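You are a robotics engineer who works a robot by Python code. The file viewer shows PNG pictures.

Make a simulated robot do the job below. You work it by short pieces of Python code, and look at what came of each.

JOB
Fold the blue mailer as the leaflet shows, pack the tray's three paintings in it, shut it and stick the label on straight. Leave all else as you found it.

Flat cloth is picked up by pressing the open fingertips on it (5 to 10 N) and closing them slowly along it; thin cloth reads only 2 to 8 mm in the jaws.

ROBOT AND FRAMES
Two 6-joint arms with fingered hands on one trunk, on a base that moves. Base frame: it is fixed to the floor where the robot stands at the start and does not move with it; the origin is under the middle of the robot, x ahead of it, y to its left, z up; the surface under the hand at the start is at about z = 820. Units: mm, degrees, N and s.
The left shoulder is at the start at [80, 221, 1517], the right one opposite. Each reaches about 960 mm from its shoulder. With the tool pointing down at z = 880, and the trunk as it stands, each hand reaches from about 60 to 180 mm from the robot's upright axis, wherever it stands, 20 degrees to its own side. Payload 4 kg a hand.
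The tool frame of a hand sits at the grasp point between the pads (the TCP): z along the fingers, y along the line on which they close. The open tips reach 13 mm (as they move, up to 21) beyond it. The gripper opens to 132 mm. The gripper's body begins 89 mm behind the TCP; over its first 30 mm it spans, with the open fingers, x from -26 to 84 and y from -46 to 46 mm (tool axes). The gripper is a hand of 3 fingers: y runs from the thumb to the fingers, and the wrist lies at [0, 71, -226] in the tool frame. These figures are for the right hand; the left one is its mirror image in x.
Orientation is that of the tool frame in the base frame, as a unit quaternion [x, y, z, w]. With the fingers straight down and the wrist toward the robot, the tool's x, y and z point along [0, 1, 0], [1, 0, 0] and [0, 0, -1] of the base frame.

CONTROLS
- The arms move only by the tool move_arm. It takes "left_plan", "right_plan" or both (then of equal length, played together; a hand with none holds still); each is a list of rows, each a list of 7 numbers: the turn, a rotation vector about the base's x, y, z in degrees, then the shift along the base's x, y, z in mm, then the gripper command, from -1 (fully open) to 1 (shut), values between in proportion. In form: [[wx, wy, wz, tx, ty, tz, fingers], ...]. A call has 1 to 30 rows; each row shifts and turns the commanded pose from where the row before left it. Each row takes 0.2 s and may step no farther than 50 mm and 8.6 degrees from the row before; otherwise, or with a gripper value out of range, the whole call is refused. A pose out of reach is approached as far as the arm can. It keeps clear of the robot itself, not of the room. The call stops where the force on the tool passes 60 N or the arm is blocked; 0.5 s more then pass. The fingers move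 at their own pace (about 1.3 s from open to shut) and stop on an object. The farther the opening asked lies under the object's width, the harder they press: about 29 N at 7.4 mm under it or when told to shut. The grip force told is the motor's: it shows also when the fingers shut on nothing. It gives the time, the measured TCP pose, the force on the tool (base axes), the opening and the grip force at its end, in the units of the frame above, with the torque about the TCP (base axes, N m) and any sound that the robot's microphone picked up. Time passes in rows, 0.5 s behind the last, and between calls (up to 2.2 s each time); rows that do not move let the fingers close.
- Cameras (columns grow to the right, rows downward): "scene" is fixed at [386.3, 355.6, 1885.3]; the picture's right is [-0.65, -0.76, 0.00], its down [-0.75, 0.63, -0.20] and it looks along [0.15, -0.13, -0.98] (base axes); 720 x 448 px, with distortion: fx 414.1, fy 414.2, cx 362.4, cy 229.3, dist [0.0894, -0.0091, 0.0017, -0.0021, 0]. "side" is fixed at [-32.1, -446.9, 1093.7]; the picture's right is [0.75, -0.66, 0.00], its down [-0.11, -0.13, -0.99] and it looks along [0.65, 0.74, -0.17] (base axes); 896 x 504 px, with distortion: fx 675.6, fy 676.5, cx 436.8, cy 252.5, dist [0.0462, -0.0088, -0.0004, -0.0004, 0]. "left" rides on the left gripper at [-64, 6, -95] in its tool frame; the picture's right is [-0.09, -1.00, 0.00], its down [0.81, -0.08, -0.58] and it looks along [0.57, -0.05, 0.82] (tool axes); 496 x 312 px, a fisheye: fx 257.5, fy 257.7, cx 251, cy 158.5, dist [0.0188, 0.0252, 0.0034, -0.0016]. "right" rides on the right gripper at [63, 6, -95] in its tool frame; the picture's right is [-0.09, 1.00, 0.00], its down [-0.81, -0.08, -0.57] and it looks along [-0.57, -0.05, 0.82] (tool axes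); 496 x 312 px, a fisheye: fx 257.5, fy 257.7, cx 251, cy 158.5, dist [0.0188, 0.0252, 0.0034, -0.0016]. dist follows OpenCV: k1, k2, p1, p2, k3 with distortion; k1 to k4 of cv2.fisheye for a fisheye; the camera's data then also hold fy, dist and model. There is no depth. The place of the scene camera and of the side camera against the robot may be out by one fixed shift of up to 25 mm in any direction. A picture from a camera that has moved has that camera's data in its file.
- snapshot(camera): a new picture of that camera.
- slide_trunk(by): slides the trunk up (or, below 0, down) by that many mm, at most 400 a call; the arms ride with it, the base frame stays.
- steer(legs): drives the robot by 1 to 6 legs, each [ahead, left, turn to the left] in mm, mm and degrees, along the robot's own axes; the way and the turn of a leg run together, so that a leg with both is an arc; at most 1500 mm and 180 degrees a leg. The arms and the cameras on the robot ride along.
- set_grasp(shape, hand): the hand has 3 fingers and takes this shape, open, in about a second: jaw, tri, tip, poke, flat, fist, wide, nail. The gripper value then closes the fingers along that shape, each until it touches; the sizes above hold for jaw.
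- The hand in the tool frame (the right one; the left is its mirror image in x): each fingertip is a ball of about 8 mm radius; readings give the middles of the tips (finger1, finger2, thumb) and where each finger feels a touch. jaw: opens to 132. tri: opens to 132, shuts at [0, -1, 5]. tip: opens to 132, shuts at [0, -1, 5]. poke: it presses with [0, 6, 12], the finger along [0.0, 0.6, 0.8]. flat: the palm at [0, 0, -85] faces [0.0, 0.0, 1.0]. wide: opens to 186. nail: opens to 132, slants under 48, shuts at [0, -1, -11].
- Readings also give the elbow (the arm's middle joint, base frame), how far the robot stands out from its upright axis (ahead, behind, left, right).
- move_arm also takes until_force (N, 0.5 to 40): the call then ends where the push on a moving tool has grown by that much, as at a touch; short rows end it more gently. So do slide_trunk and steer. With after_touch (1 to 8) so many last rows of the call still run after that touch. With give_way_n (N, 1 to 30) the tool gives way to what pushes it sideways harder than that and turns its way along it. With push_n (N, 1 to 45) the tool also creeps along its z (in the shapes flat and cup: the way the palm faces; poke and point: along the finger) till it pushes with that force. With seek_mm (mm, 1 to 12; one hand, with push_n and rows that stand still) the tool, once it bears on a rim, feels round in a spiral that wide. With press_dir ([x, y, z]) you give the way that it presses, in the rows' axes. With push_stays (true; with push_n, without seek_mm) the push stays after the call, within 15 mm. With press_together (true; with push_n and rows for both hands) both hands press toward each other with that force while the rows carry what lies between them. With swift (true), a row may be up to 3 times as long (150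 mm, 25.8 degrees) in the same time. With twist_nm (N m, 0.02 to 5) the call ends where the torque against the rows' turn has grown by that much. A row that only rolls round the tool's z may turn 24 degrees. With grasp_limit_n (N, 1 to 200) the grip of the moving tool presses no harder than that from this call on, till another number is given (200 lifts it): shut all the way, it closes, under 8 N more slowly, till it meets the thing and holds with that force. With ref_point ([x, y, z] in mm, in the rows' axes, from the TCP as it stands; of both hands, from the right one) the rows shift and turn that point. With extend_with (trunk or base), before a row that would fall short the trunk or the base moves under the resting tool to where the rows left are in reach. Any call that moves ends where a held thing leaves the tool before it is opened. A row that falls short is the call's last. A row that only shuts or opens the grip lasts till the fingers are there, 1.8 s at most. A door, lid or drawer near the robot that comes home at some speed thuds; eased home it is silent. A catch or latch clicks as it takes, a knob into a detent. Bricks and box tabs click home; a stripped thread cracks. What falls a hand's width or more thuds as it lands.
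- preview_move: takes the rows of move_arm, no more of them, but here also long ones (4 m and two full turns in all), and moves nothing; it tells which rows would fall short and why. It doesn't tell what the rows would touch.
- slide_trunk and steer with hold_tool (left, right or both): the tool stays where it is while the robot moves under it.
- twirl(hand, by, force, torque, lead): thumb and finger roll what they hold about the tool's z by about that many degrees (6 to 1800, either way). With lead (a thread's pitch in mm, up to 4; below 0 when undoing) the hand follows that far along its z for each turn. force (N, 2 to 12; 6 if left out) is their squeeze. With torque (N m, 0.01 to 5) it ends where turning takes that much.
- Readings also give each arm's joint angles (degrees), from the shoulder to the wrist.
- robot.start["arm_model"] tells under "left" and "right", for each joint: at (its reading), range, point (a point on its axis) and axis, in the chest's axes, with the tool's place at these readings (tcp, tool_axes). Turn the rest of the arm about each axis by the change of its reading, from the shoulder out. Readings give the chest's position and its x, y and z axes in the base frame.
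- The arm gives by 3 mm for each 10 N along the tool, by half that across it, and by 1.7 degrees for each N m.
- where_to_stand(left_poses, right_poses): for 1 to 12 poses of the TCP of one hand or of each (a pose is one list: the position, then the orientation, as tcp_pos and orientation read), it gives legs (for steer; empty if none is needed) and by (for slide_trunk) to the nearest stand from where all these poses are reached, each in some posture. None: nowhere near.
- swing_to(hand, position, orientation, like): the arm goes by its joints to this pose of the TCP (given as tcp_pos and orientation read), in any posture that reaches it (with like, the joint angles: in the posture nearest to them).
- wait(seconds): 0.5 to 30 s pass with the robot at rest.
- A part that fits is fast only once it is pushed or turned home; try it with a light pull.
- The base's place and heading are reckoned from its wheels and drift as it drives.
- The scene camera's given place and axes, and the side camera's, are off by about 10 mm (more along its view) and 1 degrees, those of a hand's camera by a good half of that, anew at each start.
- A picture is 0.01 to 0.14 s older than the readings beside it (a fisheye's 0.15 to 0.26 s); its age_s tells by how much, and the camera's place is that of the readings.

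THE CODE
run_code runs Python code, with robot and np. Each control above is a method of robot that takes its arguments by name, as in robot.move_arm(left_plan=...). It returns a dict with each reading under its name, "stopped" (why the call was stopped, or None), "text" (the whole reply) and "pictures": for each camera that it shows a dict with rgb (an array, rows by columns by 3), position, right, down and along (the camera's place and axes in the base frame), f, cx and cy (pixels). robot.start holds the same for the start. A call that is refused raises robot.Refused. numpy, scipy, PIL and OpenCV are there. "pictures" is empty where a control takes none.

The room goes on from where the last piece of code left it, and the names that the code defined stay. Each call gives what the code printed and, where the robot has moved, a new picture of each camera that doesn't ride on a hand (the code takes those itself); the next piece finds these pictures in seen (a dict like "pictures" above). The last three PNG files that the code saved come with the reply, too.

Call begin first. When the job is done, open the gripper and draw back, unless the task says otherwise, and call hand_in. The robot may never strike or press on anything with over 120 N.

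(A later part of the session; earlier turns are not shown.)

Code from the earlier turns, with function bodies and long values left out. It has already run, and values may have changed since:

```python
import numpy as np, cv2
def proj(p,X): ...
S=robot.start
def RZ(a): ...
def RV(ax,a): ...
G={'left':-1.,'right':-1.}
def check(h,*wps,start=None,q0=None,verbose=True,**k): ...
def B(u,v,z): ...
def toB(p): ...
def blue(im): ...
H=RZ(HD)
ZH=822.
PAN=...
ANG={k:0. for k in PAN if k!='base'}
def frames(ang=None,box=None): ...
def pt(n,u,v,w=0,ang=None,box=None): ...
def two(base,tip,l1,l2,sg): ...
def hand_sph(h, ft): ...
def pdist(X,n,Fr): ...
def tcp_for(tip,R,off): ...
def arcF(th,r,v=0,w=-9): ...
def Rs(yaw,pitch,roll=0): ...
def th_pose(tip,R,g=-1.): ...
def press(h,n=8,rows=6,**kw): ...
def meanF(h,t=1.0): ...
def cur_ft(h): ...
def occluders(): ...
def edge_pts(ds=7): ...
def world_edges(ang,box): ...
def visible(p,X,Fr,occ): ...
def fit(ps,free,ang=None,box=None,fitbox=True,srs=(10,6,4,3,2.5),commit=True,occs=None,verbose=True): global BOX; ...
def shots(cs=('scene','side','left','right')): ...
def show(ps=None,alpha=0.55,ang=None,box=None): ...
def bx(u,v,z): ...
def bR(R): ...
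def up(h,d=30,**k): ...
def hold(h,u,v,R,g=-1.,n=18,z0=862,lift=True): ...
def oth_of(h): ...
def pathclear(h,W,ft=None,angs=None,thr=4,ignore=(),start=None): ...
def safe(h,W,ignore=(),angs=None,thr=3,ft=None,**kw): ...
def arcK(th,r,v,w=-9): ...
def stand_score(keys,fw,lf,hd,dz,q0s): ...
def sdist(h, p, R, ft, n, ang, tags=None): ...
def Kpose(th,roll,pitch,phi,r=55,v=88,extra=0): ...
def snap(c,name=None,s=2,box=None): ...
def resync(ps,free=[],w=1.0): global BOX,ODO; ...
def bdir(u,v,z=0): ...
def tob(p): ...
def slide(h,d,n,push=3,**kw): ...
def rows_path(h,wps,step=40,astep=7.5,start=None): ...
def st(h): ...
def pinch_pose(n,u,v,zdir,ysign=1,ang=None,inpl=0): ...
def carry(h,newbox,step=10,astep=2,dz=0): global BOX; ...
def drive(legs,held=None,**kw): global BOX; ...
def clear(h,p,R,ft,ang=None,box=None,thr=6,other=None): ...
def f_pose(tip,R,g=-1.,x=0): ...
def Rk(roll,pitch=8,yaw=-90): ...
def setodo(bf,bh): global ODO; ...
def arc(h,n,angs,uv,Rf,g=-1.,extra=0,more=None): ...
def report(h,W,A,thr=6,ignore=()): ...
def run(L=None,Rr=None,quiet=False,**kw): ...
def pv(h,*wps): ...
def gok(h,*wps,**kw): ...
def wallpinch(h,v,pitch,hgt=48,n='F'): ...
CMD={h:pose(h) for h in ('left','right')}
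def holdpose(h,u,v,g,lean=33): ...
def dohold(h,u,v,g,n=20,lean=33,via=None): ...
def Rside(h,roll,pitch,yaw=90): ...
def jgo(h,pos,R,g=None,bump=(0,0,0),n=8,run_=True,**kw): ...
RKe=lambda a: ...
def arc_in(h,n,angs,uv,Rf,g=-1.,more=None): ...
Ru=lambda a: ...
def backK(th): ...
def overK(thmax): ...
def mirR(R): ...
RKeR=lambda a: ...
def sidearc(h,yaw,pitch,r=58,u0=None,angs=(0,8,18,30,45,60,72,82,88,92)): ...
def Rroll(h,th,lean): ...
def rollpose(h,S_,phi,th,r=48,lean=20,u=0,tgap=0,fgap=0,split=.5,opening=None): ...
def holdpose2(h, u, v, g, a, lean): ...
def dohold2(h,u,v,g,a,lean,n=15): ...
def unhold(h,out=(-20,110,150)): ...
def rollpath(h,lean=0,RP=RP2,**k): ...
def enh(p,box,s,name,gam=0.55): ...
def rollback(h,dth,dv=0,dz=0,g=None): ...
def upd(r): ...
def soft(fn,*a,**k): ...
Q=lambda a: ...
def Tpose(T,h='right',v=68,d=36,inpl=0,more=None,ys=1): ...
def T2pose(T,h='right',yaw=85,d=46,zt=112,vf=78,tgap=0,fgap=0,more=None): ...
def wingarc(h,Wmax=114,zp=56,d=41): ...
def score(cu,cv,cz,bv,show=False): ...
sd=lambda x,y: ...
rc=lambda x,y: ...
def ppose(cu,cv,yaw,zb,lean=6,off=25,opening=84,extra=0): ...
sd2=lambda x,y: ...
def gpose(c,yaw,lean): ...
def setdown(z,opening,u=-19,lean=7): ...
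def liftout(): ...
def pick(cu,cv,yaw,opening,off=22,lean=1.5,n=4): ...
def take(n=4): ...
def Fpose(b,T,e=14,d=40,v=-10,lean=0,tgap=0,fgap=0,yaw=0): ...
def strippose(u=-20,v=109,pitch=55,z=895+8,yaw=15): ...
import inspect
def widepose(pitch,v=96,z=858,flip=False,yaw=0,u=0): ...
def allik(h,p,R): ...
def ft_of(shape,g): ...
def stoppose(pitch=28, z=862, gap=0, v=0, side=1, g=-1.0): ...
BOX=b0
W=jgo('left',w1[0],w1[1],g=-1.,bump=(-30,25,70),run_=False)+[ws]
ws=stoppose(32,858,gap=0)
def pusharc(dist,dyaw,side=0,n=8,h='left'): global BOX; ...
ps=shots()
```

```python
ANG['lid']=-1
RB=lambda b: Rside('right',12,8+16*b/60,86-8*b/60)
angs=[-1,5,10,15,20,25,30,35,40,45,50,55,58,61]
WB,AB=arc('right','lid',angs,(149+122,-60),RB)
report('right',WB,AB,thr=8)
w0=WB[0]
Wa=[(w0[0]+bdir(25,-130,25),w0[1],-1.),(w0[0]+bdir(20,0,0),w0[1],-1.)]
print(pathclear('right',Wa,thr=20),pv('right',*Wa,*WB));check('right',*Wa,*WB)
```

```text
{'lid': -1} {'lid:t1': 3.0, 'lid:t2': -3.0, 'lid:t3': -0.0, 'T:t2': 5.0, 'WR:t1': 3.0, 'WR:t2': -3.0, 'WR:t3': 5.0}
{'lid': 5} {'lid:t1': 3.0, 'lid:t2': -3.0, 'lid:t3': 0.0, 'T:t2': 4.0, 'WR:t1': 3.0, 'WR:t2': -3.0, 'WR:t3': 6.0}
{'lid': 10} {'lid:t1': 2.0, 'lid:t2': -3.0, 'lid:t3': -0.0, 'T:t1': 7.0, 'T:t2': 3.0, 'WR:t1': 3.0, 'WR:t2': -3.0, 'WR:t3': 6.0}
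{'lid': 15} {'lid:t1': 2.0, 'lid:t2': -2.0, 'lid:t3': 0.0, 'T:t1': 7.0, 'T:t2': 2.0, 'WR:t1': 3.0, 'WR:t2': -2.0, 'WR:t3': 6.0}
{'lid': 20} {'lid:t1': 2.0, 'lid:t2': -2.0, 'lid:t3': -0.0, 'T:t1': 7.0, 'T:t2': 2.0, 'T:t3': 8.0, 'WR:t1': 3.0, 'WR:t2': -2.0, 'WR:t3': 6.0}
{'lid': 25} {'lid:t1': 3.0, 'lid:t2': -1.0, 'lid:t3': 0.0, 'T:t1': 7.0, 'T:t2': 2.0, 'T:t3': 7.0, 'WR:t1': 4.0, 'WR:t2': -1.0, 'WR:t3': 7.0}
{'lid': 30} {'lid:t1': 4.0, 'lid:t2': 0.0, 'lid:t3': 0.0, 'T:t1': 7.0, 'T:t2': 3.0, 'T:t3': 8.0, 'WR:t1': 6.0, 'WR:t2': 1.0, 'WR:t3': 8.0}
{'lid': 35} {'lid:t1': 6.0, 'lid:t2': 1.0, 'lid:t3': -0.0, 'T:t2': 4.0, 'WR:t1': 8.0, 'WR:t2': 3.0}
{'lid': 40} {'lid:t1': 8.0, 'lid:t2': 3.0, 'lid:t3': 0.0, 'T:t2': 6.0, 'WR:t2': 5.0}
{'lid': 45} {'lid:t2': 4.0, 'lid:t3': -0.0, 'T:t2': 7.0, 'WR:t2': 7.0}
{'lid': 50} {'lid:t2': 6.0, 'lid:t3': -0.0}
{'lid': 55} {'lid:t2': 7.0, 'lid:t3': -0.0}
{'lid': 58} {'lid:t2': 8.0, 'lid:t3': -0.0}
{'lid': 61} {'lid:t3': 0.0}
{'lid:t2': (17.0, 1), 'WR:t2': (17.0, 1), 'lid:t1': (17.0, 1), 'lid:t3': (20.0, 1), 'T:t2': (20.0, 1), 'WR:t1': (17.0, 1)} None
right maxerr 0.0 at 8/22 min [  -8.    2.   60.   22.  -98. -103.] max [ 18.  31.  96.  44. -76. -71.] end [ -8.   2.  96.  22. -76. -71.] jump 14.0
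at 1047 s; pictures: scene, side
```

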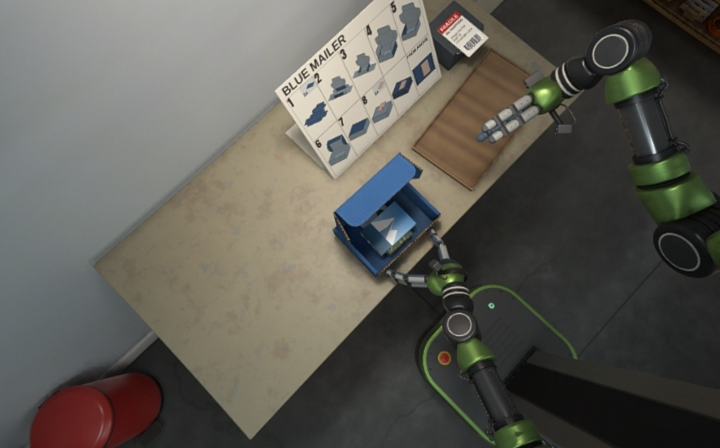

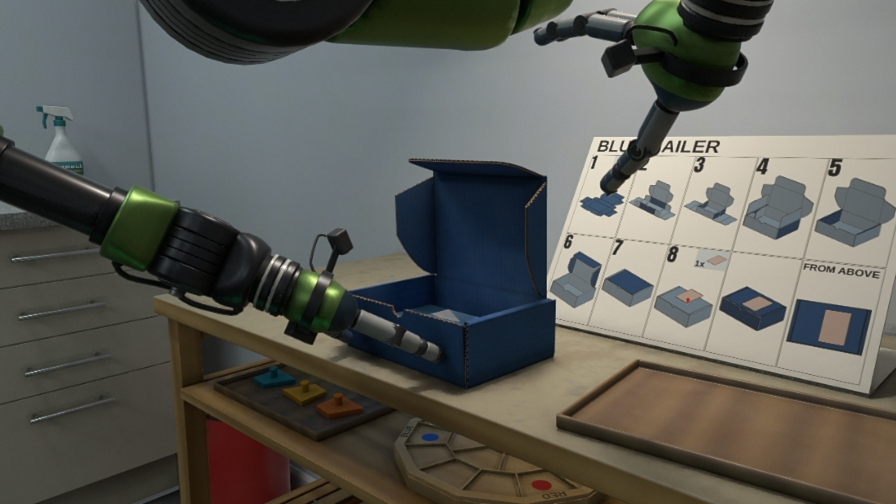

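```python
RB=lambda b: Rside('right',-2+14*b/60,8+16*b/60,92-14*b/60)
WB,AB=arc('right','lid',angs,(149+116,-62),RB)
report('right',WB,AB,thr=6,ignore=('lid:t3',))
w0=WB[0]
Wa=[(w0[0]+bdir(25,-130,25),w0[1],-1.),(w0[0]+bdir(15,0,0),w0[1],-1.)]
print(pathclear('right',Wa,thr=20),pv('right',*Wa,*WB));check('right',*Wa,*WB)
```

```text
{'lid': -1} {'lid:t2': -0.0, 'WR:t2': 1.0, 'WR:t3': 5.0}
{'lid': 5} {'lid:t2': 0.0, 'WR:t2': 1.0, 'WR:t3': 5.0}
{'lid': 10} {'lid:t2': 1.0, 'WR:t2': 2.0, 'WR:t3': 6.0}
{'lid': 15} {'lid:t2': 1.0, 'WR:t2': 2.0}
{'lid': 20} {'lid:t2': 2.0, 'WR:t2': 3.0}
{'lid': 25} {'lid:t2': 2.0, 'WR:t2': 4.0}
{'lid': 30} {'lid:t2': 3.0, 'WR:t2': 5.0}
{'lid': 35} {'lid:t2': 4.0, 'WR:t2': 6.0}
{'lid': 40} {'lid:t2': 4.0}
{'lid': 45} {'lid:t2': 5.0}
{'lid': 50} {}
{'lid': 55} {}
{'lid': 58} {}
{'lid': 61} {}
{'lid:t3': (15.0, 1), 'WR:t3': (17.0, 1), 'lid:t2': (15.0, 1), 'WR:t2': (15.0, 1), 'lid:t1': (19.0, 1), 'WR:t1': (19.0, 1)} None
right maxerr 0.0 at 10/22 min [  -8.    2.   30.   22. -101. -106.] max [ 17.  48.  94.  42. -76. -72.] end [ -8.   2.  94.  22. -76. -72.] jump 30.0
at 1047 s; pictures: scene, side
```

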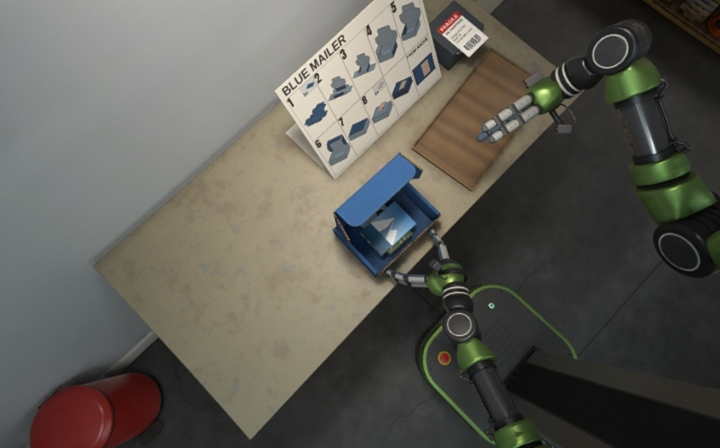

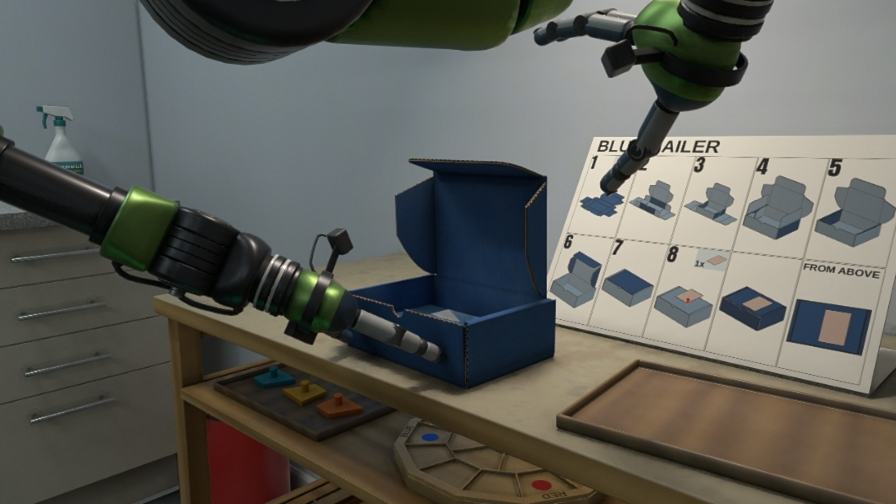

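```python
RB=lambda b: Rside('right',2+10*b/60,8+16*b/60,88-10*b/60)
WB,AB=arc('right','lid',angs,(149+116,-62),RB)
w0=WB[0]
Wa=[(w0[0]+bdir(25,-130,25),w0[1],-1.),(w0[0]+bdir(14,0,0),w0[1],-1.)]
p,R=CMD['left']
gok('left',(p+bdir(-3,0,0),R,-1.),(p+bdir(-3,-3,14),R,-1.),(p+bdir(0,-3,14),R,-1.),step=5,quiet=True);st('left')
safe('right',Wa,step=20,astep=5,thr=6);st('right')
gok('right',*WB[:4],step=4,astep=2,quiet=True);st('right');st('left')
print(meanF('right',1.0),np.array(S['left_mean force'])@H if 'left_mean force' in S else '')
ANG['lid']=15
ps=shots();fit(ps,['lid','WL','WR']);show(ps)
```

```text
left [[-87.0, 76.0, 880.0], [-99.0, 75.0, 860.0], [-86.0, -73.0, 871.0]] F [-1.8  0.5  0.3] [None, None, [-5.5, -75.5, 11.2]]
right [[81.0, -41.0, 1156.0], [105.0, -41.0, 1156.0], [98.0, -61.0, 1008.0]] F [ 0.3  0.4 -0.3] None
right [[32.0, -28.0, 1154.0], [56.0, -29.0, 1155.0], [53.0, -60.0, 1010.0]] F [ 1.4 -0.7  1.1] [None, None, [8.9, -69.2, -18.1]]
left [[-86.0, 77.0, 880.0], [-98.0, 75.0, 860.0], [-86.0, -73.0, 871.0]] F [-2.6 -1.  -0.9] [[-15.4, 78.8, 10.5], None, [-4.7, -78.4, 10.3]]
[ 1.7 -0.1  0.6] [-1.7  0.1 -0.3]
fit box [ -10.6 -210.9   -2.3] {'lid': 14.5, 'WL': 79.4, 'WR': 76.8} med 0.44 n 902
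at 1056 s; pictures: scene, side, a.png, l.png, r.png
```

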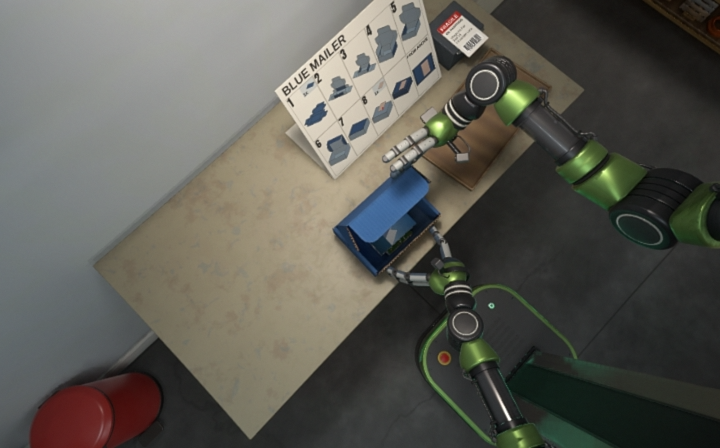

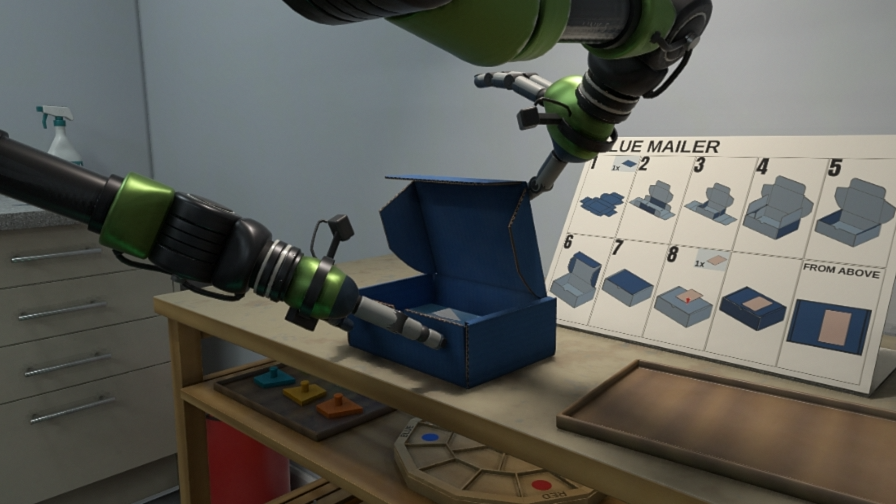

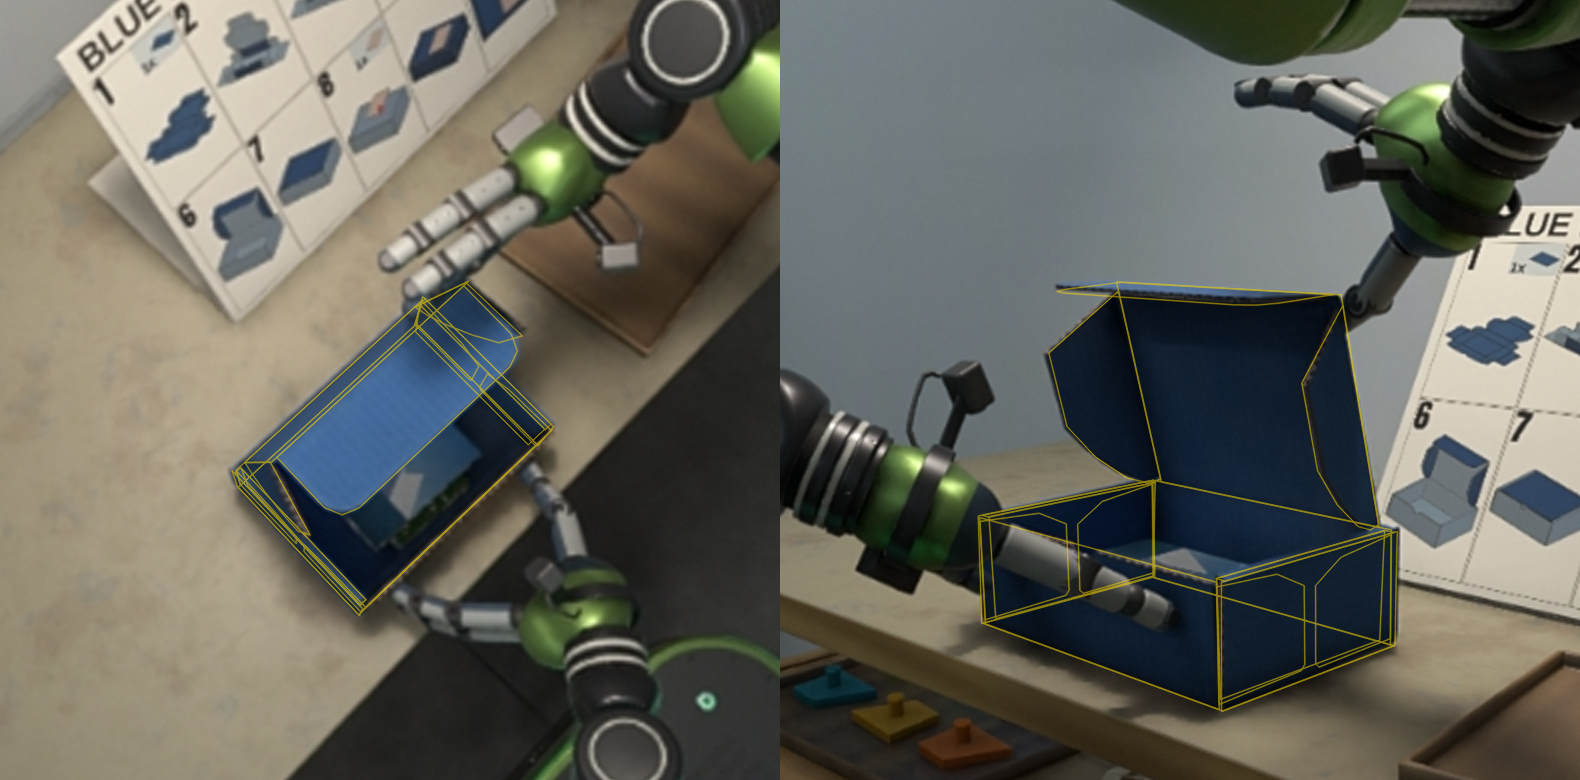

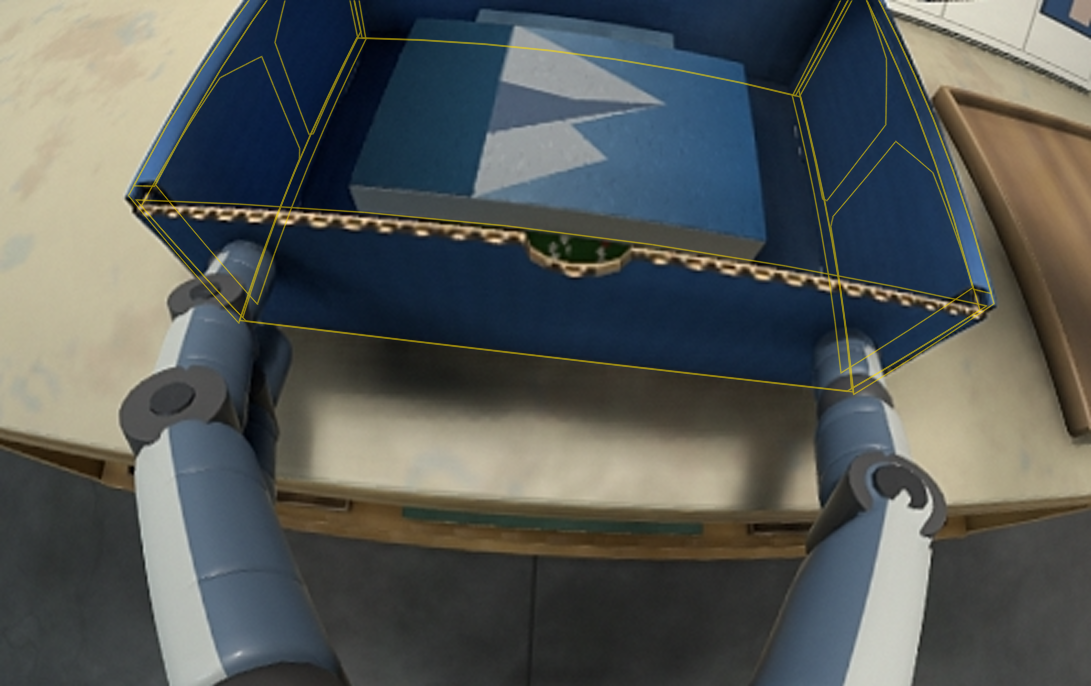

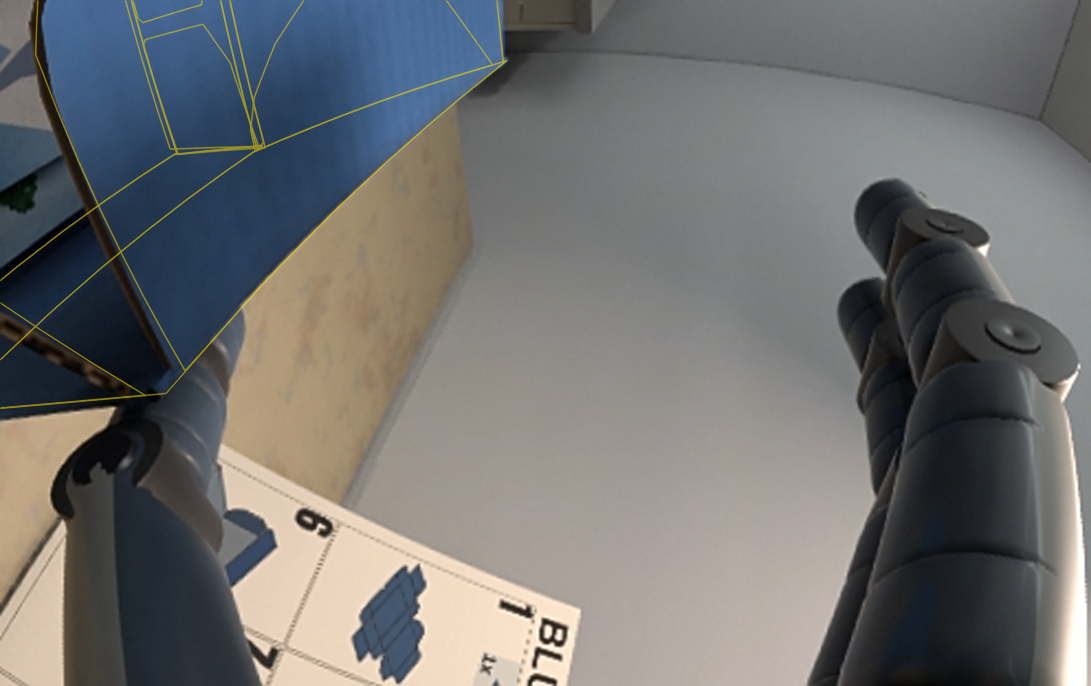

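```python
def both(t=0.8):
    r=upd(robot.wait(seconds=t));return [np.round(np.array(r.get(h+'_mean force',r[h+'_force']))@H@RZ(BOX[2]),1) for h in ('left','right')]
for i in (4,5,6):
    gok('right',WB[i],step=3,astep=2,quiet=True);f=both();print(angs[i],f,S['right_touch'] if 'right_touch' in S else None)
    ANG['lid']=angs[i]
    if np.linalg.norm(f[1])>5.5: break
ps=shots();fit(ps,['lid','WL','WR']);show(ps)
```

```text
20 [array([-3.1,  0.4, -0.1]), array([2.9, 0.2, 2.1])] [None, None, [8.3, -77.1, 3.3]]
25 [array([-3.8,  0.1, -0.1]), array([4.3, 0.4, 4. ])] [None, None, [5.8, -80.8, 6.0]]
fit box [ -11.3 -209.9   -2.9] {'lid': 22.0, 'WL': 68.9, 'WR': 80.8} med 0.68 n 788
at 1060 s; pictures: scene, side, a.png, l.png, r.png
```

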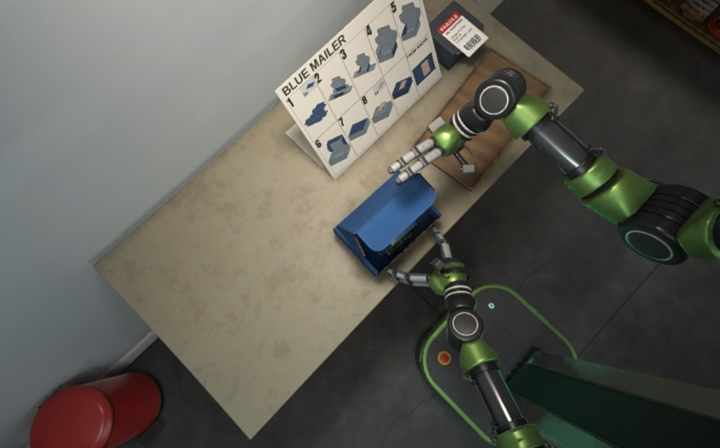

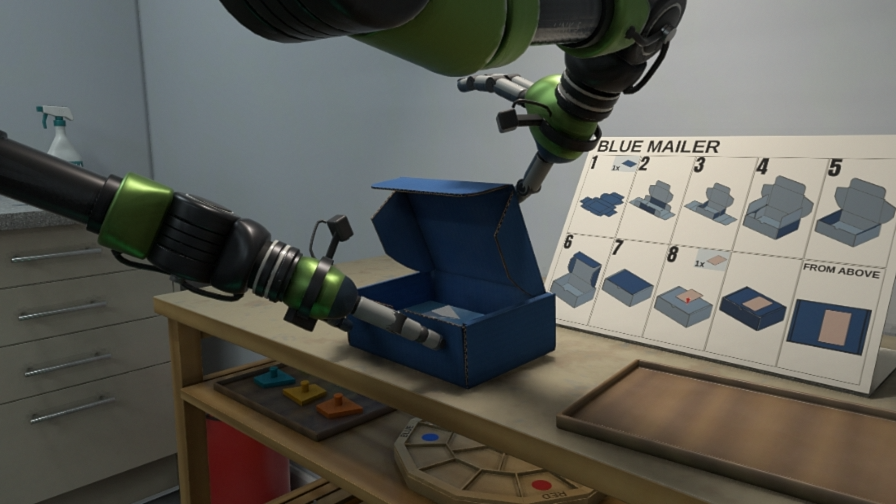

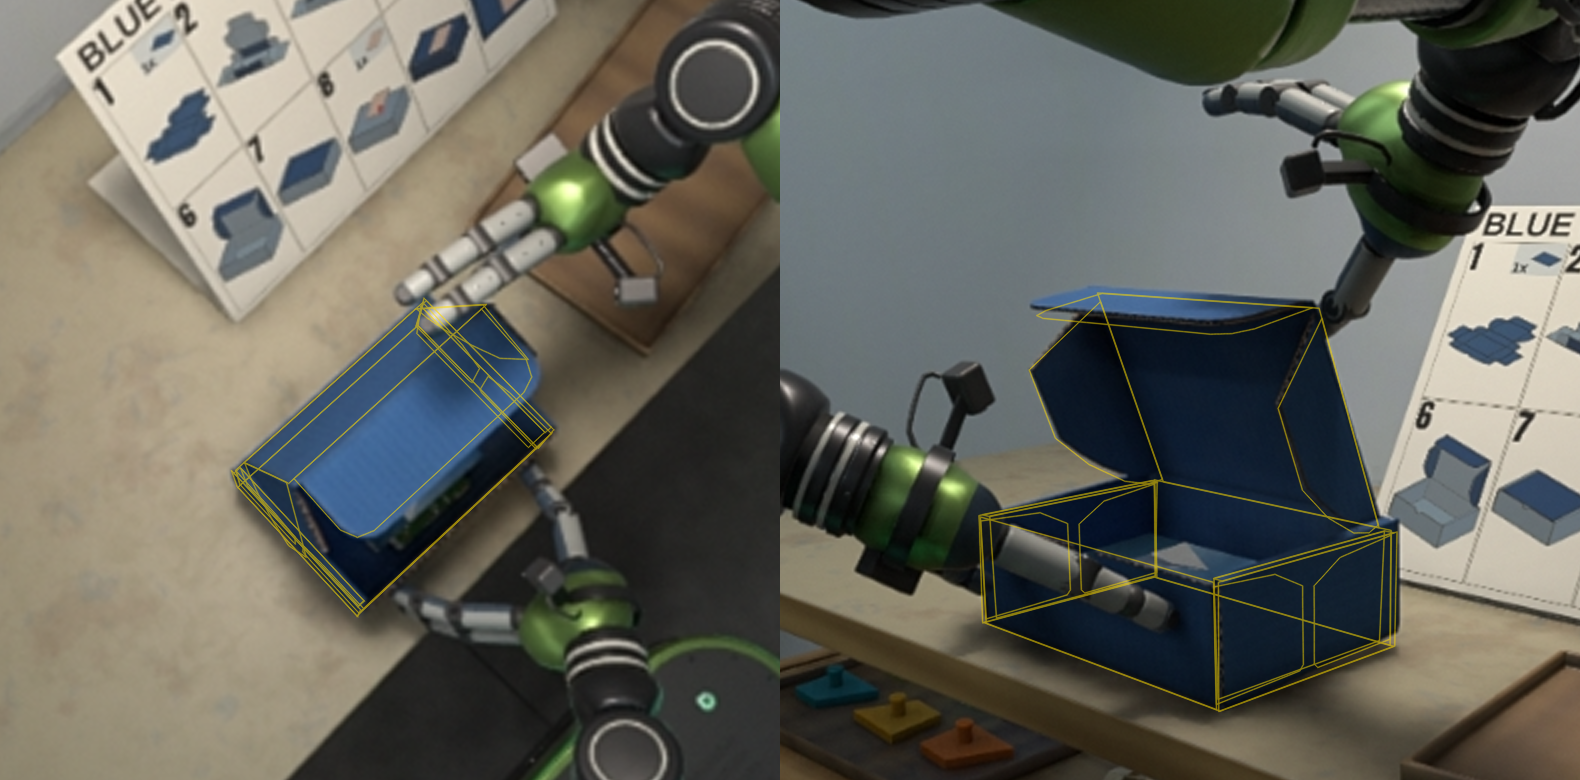

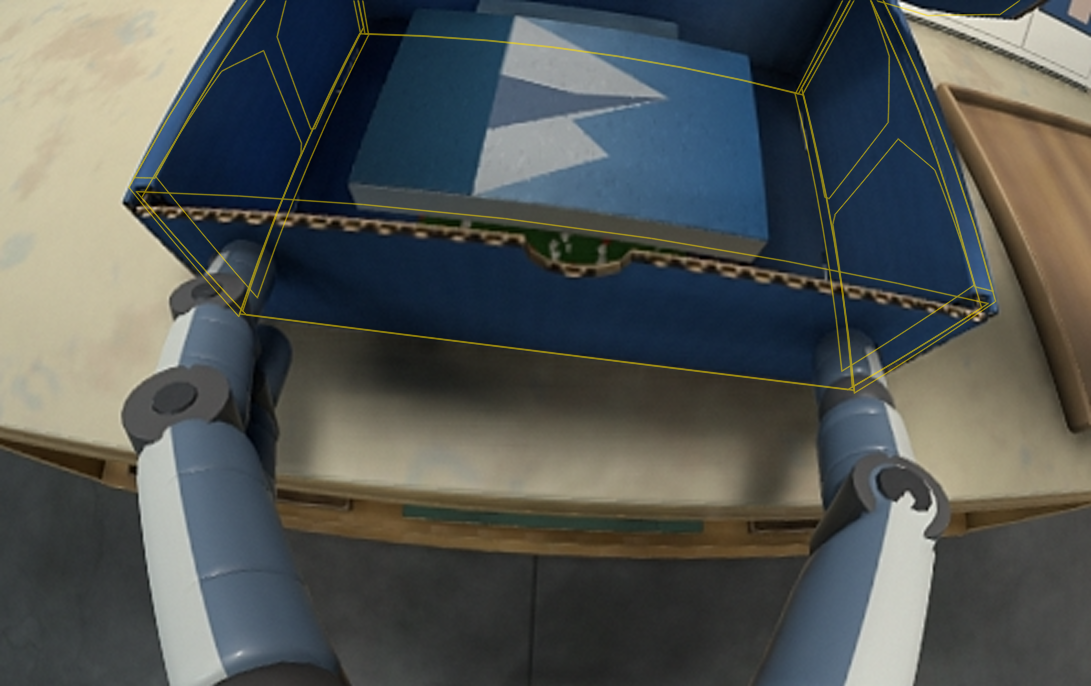

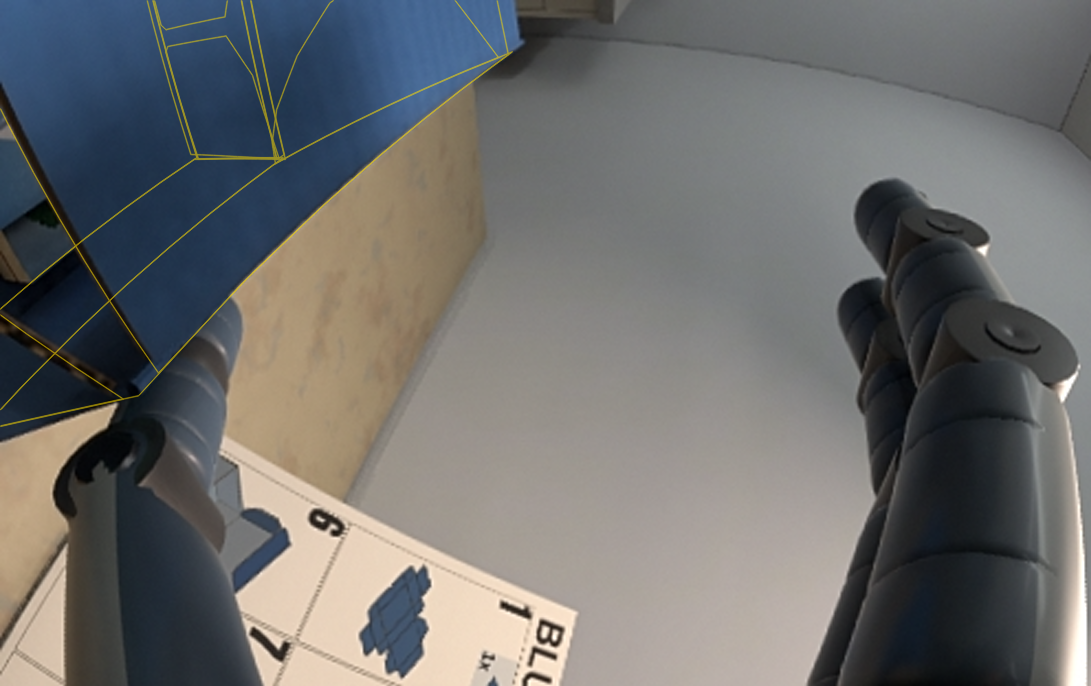

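```python
c=proj(ps[1],pt('WR',160,-115)[None])[0];print(c)
x,y=int(c[0]),int(c[1])
enh(ps[1],(x-60,y-70,x+50,y+40),8,'a.png',0.6)
c=proj(ps[1],pt('WL',160,115)[None])[0];x,y=int(c[0]),int(c[1])
enh(ps[1],(x-70,y-70,x+40,y+40),8,'b.png',0.6)
c=proj(ps[0],bx(0,0,930)[None])[0];x,y=int(c[0]),int(c[1])
enh(ps[0],(x-65,y-65,x+65,y+65),7,'c.png',0.6)
```

```text
[536.1 298.3]
at 1060 s; pictures: a.png, b.png, c.png
```

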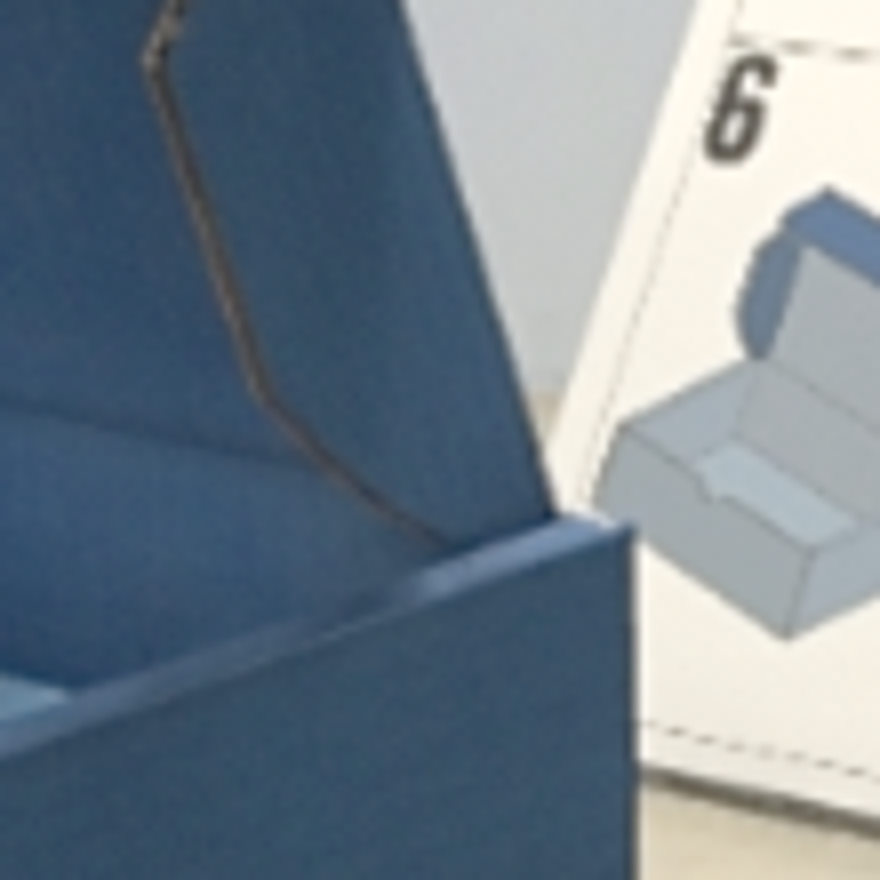

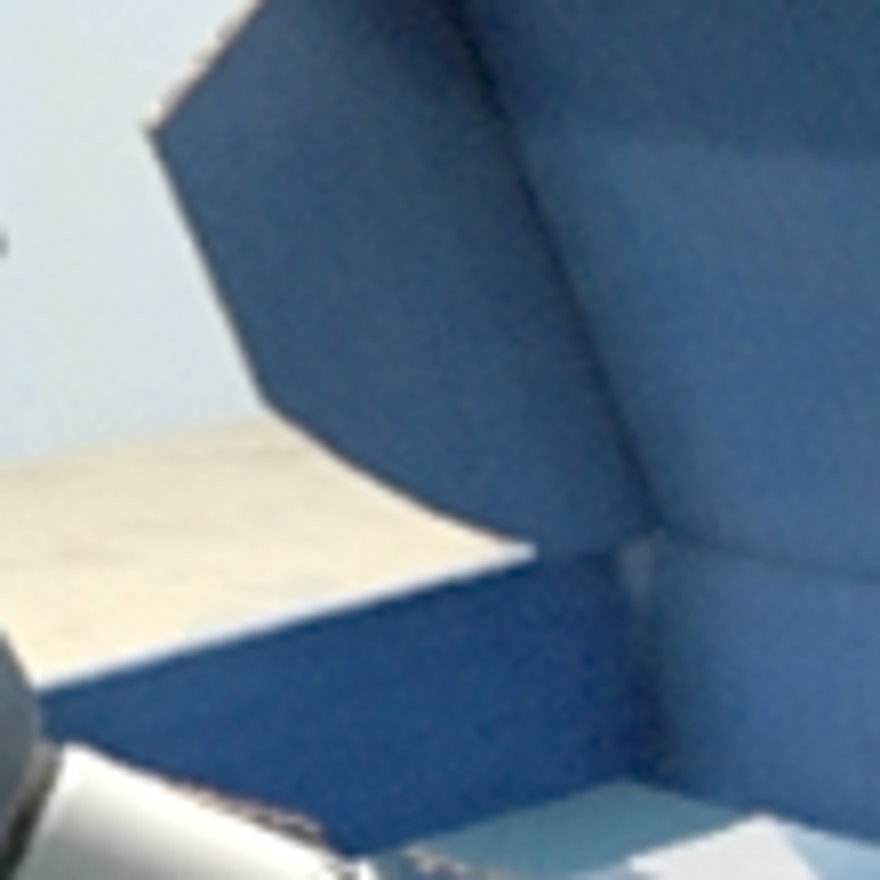

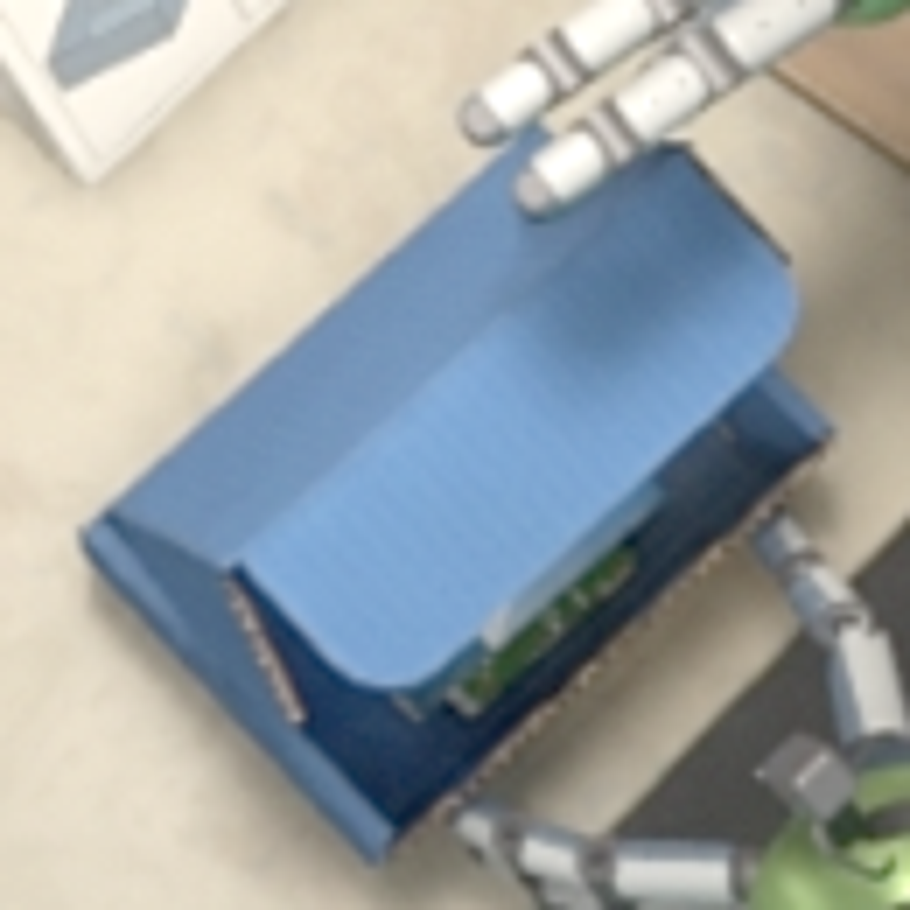

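```python
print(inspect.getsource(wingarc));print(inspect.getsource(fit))
def frames(ang=None,box=None):
    a=dict(ANG);a.update(ang or {});box=BOX if box is None else box
    R0_=H@RZ(box[2]);t0=B(box[0],box[1],ZH)
    if a.get('tilt',0):
        Ri=RV([0,-1,0],a['tilt']);hp=np.array([-77,0,0.]);t0=t0+R0_@(hp-Ri@hp);R0_=R0_@Ri
    Fr={'base':(R0_,t0)}
    def get(n):
        if n in Fr: return Fr[n]
        par,hp,ax,_=PAN[n];R,t=get(par);Ri=RV([*ax,0],a[n]);hp=np.array([*hp,0.])
        Fr[n]=(R@Ri,t+R@(hp-Ri@hp));return Fr[n]
    for n in PAN: get(n)
    return Fr
ANG['tilt']=2.;ANG['WL']=82;ANG['WR']=80;ANG['lid']=21
BOX=np.array([-10.6,-210.9,-2.3])
print(tob(pt('base',76,0)))
fit(ps,['tilt','lid','WL','WR','T']);show(ps)
```

```text
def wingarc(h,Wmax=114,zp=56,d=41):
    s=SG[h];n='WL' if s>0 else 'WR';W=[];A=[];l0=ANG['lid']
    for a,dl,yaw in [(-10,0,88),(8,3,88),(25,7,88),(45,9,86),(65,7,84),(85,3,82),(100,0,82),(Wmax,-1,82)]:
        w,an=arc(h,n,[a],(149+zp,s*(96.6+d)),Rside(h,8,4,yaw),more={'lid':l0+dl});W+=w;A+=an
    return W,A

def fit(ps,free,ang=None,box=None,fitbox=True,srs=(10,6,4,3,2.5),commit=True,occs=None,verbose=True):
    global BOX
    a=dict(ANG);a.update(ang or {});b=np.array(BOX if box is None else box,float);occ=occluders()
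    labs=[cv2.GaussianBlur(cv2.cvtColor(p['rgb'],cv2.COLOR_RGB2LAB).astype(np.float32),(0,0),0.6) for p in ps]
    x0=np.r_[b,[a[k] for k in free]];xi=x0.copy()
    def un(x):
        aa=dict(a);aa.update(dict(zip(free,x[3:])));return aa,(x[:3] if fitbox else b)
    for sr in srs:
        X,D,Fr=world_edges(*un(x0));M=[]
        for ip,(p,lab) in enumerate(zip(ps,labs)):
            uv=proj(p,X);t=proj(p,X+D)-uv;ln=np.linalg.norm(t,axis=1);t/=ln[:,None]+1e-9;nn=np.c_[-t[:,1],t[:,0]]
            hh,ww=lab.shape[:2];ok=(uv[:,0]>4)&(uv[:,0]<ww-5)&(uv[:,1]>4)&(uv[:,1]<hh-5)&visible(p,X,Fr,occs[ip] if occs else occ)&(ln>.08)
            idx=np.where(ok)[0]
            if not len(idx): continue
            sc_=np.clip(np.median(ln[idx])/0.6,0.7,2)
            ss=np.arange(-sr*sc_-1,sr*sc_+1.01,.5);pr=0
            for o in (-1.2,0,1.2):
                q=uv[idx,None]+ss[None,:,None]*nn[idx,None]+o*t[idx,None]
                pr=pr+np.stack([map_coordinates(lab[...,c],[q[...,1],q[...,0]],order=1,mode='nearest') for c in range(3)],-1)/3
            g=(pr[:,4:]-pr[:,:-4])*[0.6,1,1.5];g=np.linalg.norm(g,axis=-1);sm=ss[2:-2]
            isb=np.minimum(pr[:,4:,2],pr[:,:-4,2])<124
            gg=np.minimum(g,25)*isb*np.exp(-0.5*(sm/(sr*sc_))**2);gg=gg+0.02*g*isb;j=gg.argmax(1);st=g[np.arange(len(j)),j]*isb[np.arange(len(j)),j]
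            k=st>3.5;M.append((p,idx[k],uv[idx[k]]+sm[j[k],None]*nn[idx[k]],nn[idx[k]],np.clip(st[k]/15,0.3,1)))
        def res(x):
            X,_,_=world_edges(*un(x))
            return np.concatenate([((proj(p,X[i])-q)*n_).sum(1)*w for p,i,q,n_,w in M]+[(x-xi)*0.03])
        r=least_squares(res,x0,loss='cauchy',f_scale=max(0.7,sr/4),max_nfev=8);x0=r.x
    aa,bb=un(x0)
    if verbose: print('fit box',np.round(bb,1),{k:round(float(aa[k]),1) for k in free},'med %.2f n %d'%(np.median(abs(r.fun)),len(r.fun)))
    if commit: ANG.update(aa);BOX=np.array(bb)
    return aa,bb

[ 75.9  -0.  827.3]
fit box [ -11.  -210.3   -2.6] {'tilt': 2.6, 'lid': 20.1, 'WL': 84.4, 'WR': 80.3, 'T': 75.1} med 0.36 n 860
at 1060 s; pictures: a.png, l.png, r.png
```

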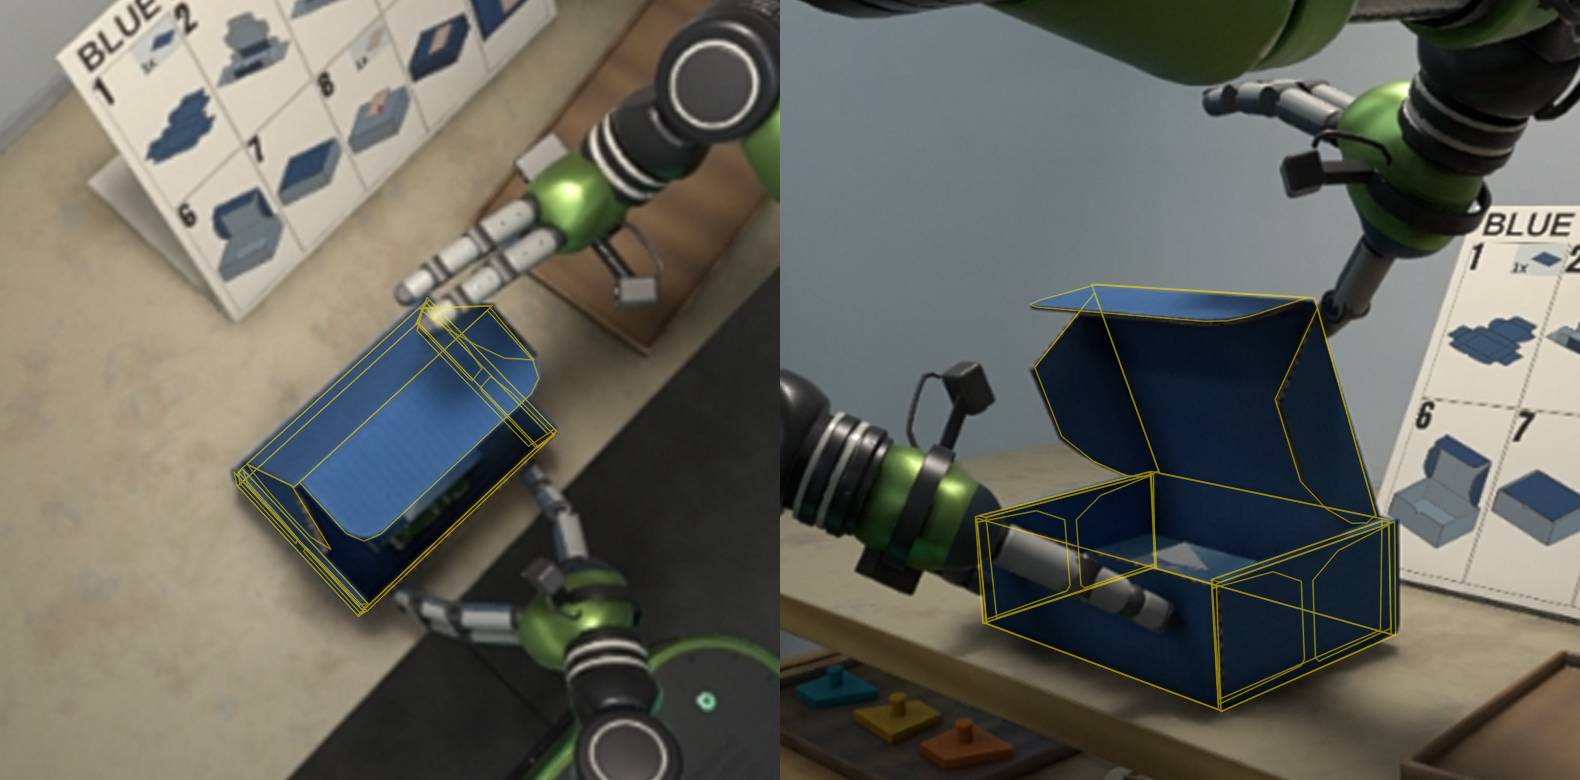

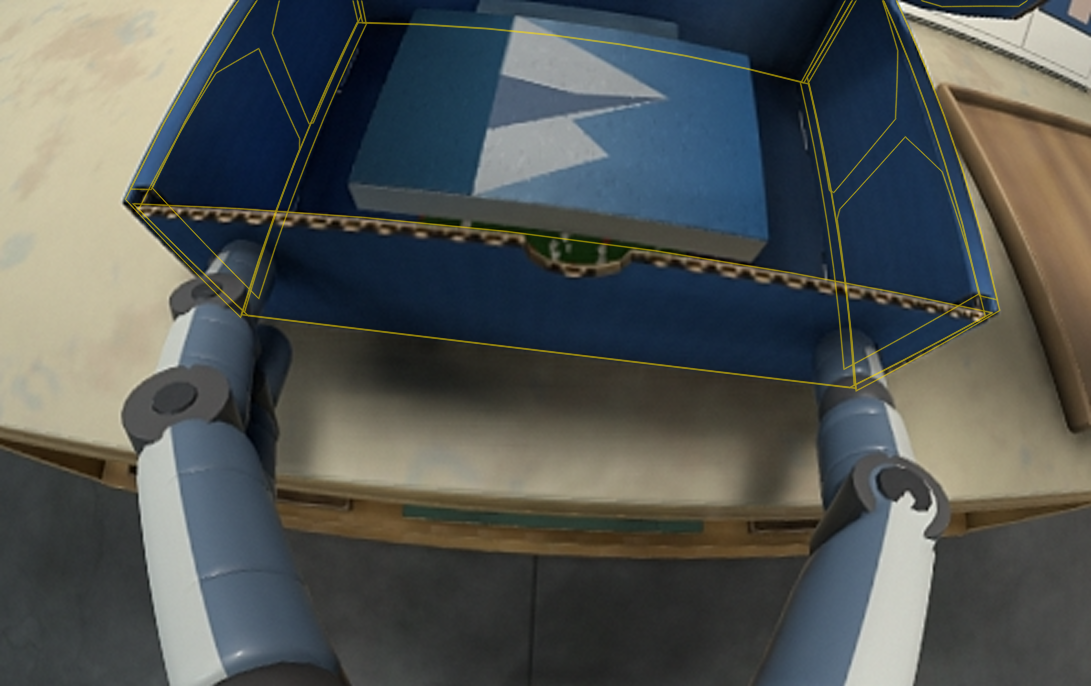

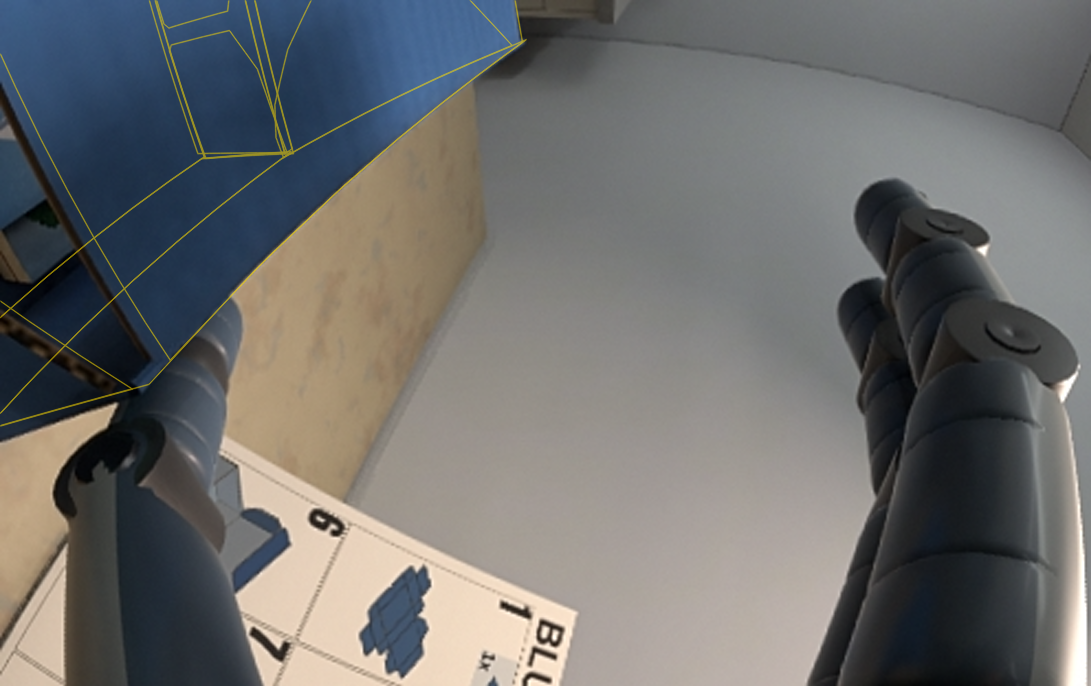

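```python
ANG['T']=77
tl=ANG['tilt'];ANG['tilt']=0
def Bway(b,r=116,extra=0):
    W,A=arc('right','lid',[b],(149+r,-62),RB,more={'tilt':0},extra=extra);return W[0]
for b,r_ in ((27,115),(29,114),(31,113)):
    gok('right',Bway(b,r_),step=2,astep=2,quiet=True);f=both();print(b,f,S['right_touch'] if 'right_touch' in S else None)
    if np.linalg.norm(f[1])>8: break
ps=shots();fit(ps,['tilt','lid','WL','WR'],ang={'tilt':2,'lid':b-4});show(ps)
```

```text
27 [array([-3. ,  0.3,  0.1]), array([4. , 0.2, 4. ])] [None, None, [7.1, -79.8, 4.6]]
29 [array([-3.2, -0. ,  0.2]), array([ 5.1, -1.2,  6. ])] [None, None, [6.1, -79.3, 6.1]]
31 [array([-4.6,  0.4,  0.5]), array([ 7.9, -0.4,  9.7])] [None, None, [5.9, -81.4, 7.6]]
fit box [ -10.9 -211.4   -2.7] {'tilt': 2.9, 'lid': 22.3, 'WL': 84.3, 'WR': 81.5} med 0.37 n 862
at 1066 s; pictures: scene, side, a.png, l.png, r.png
```

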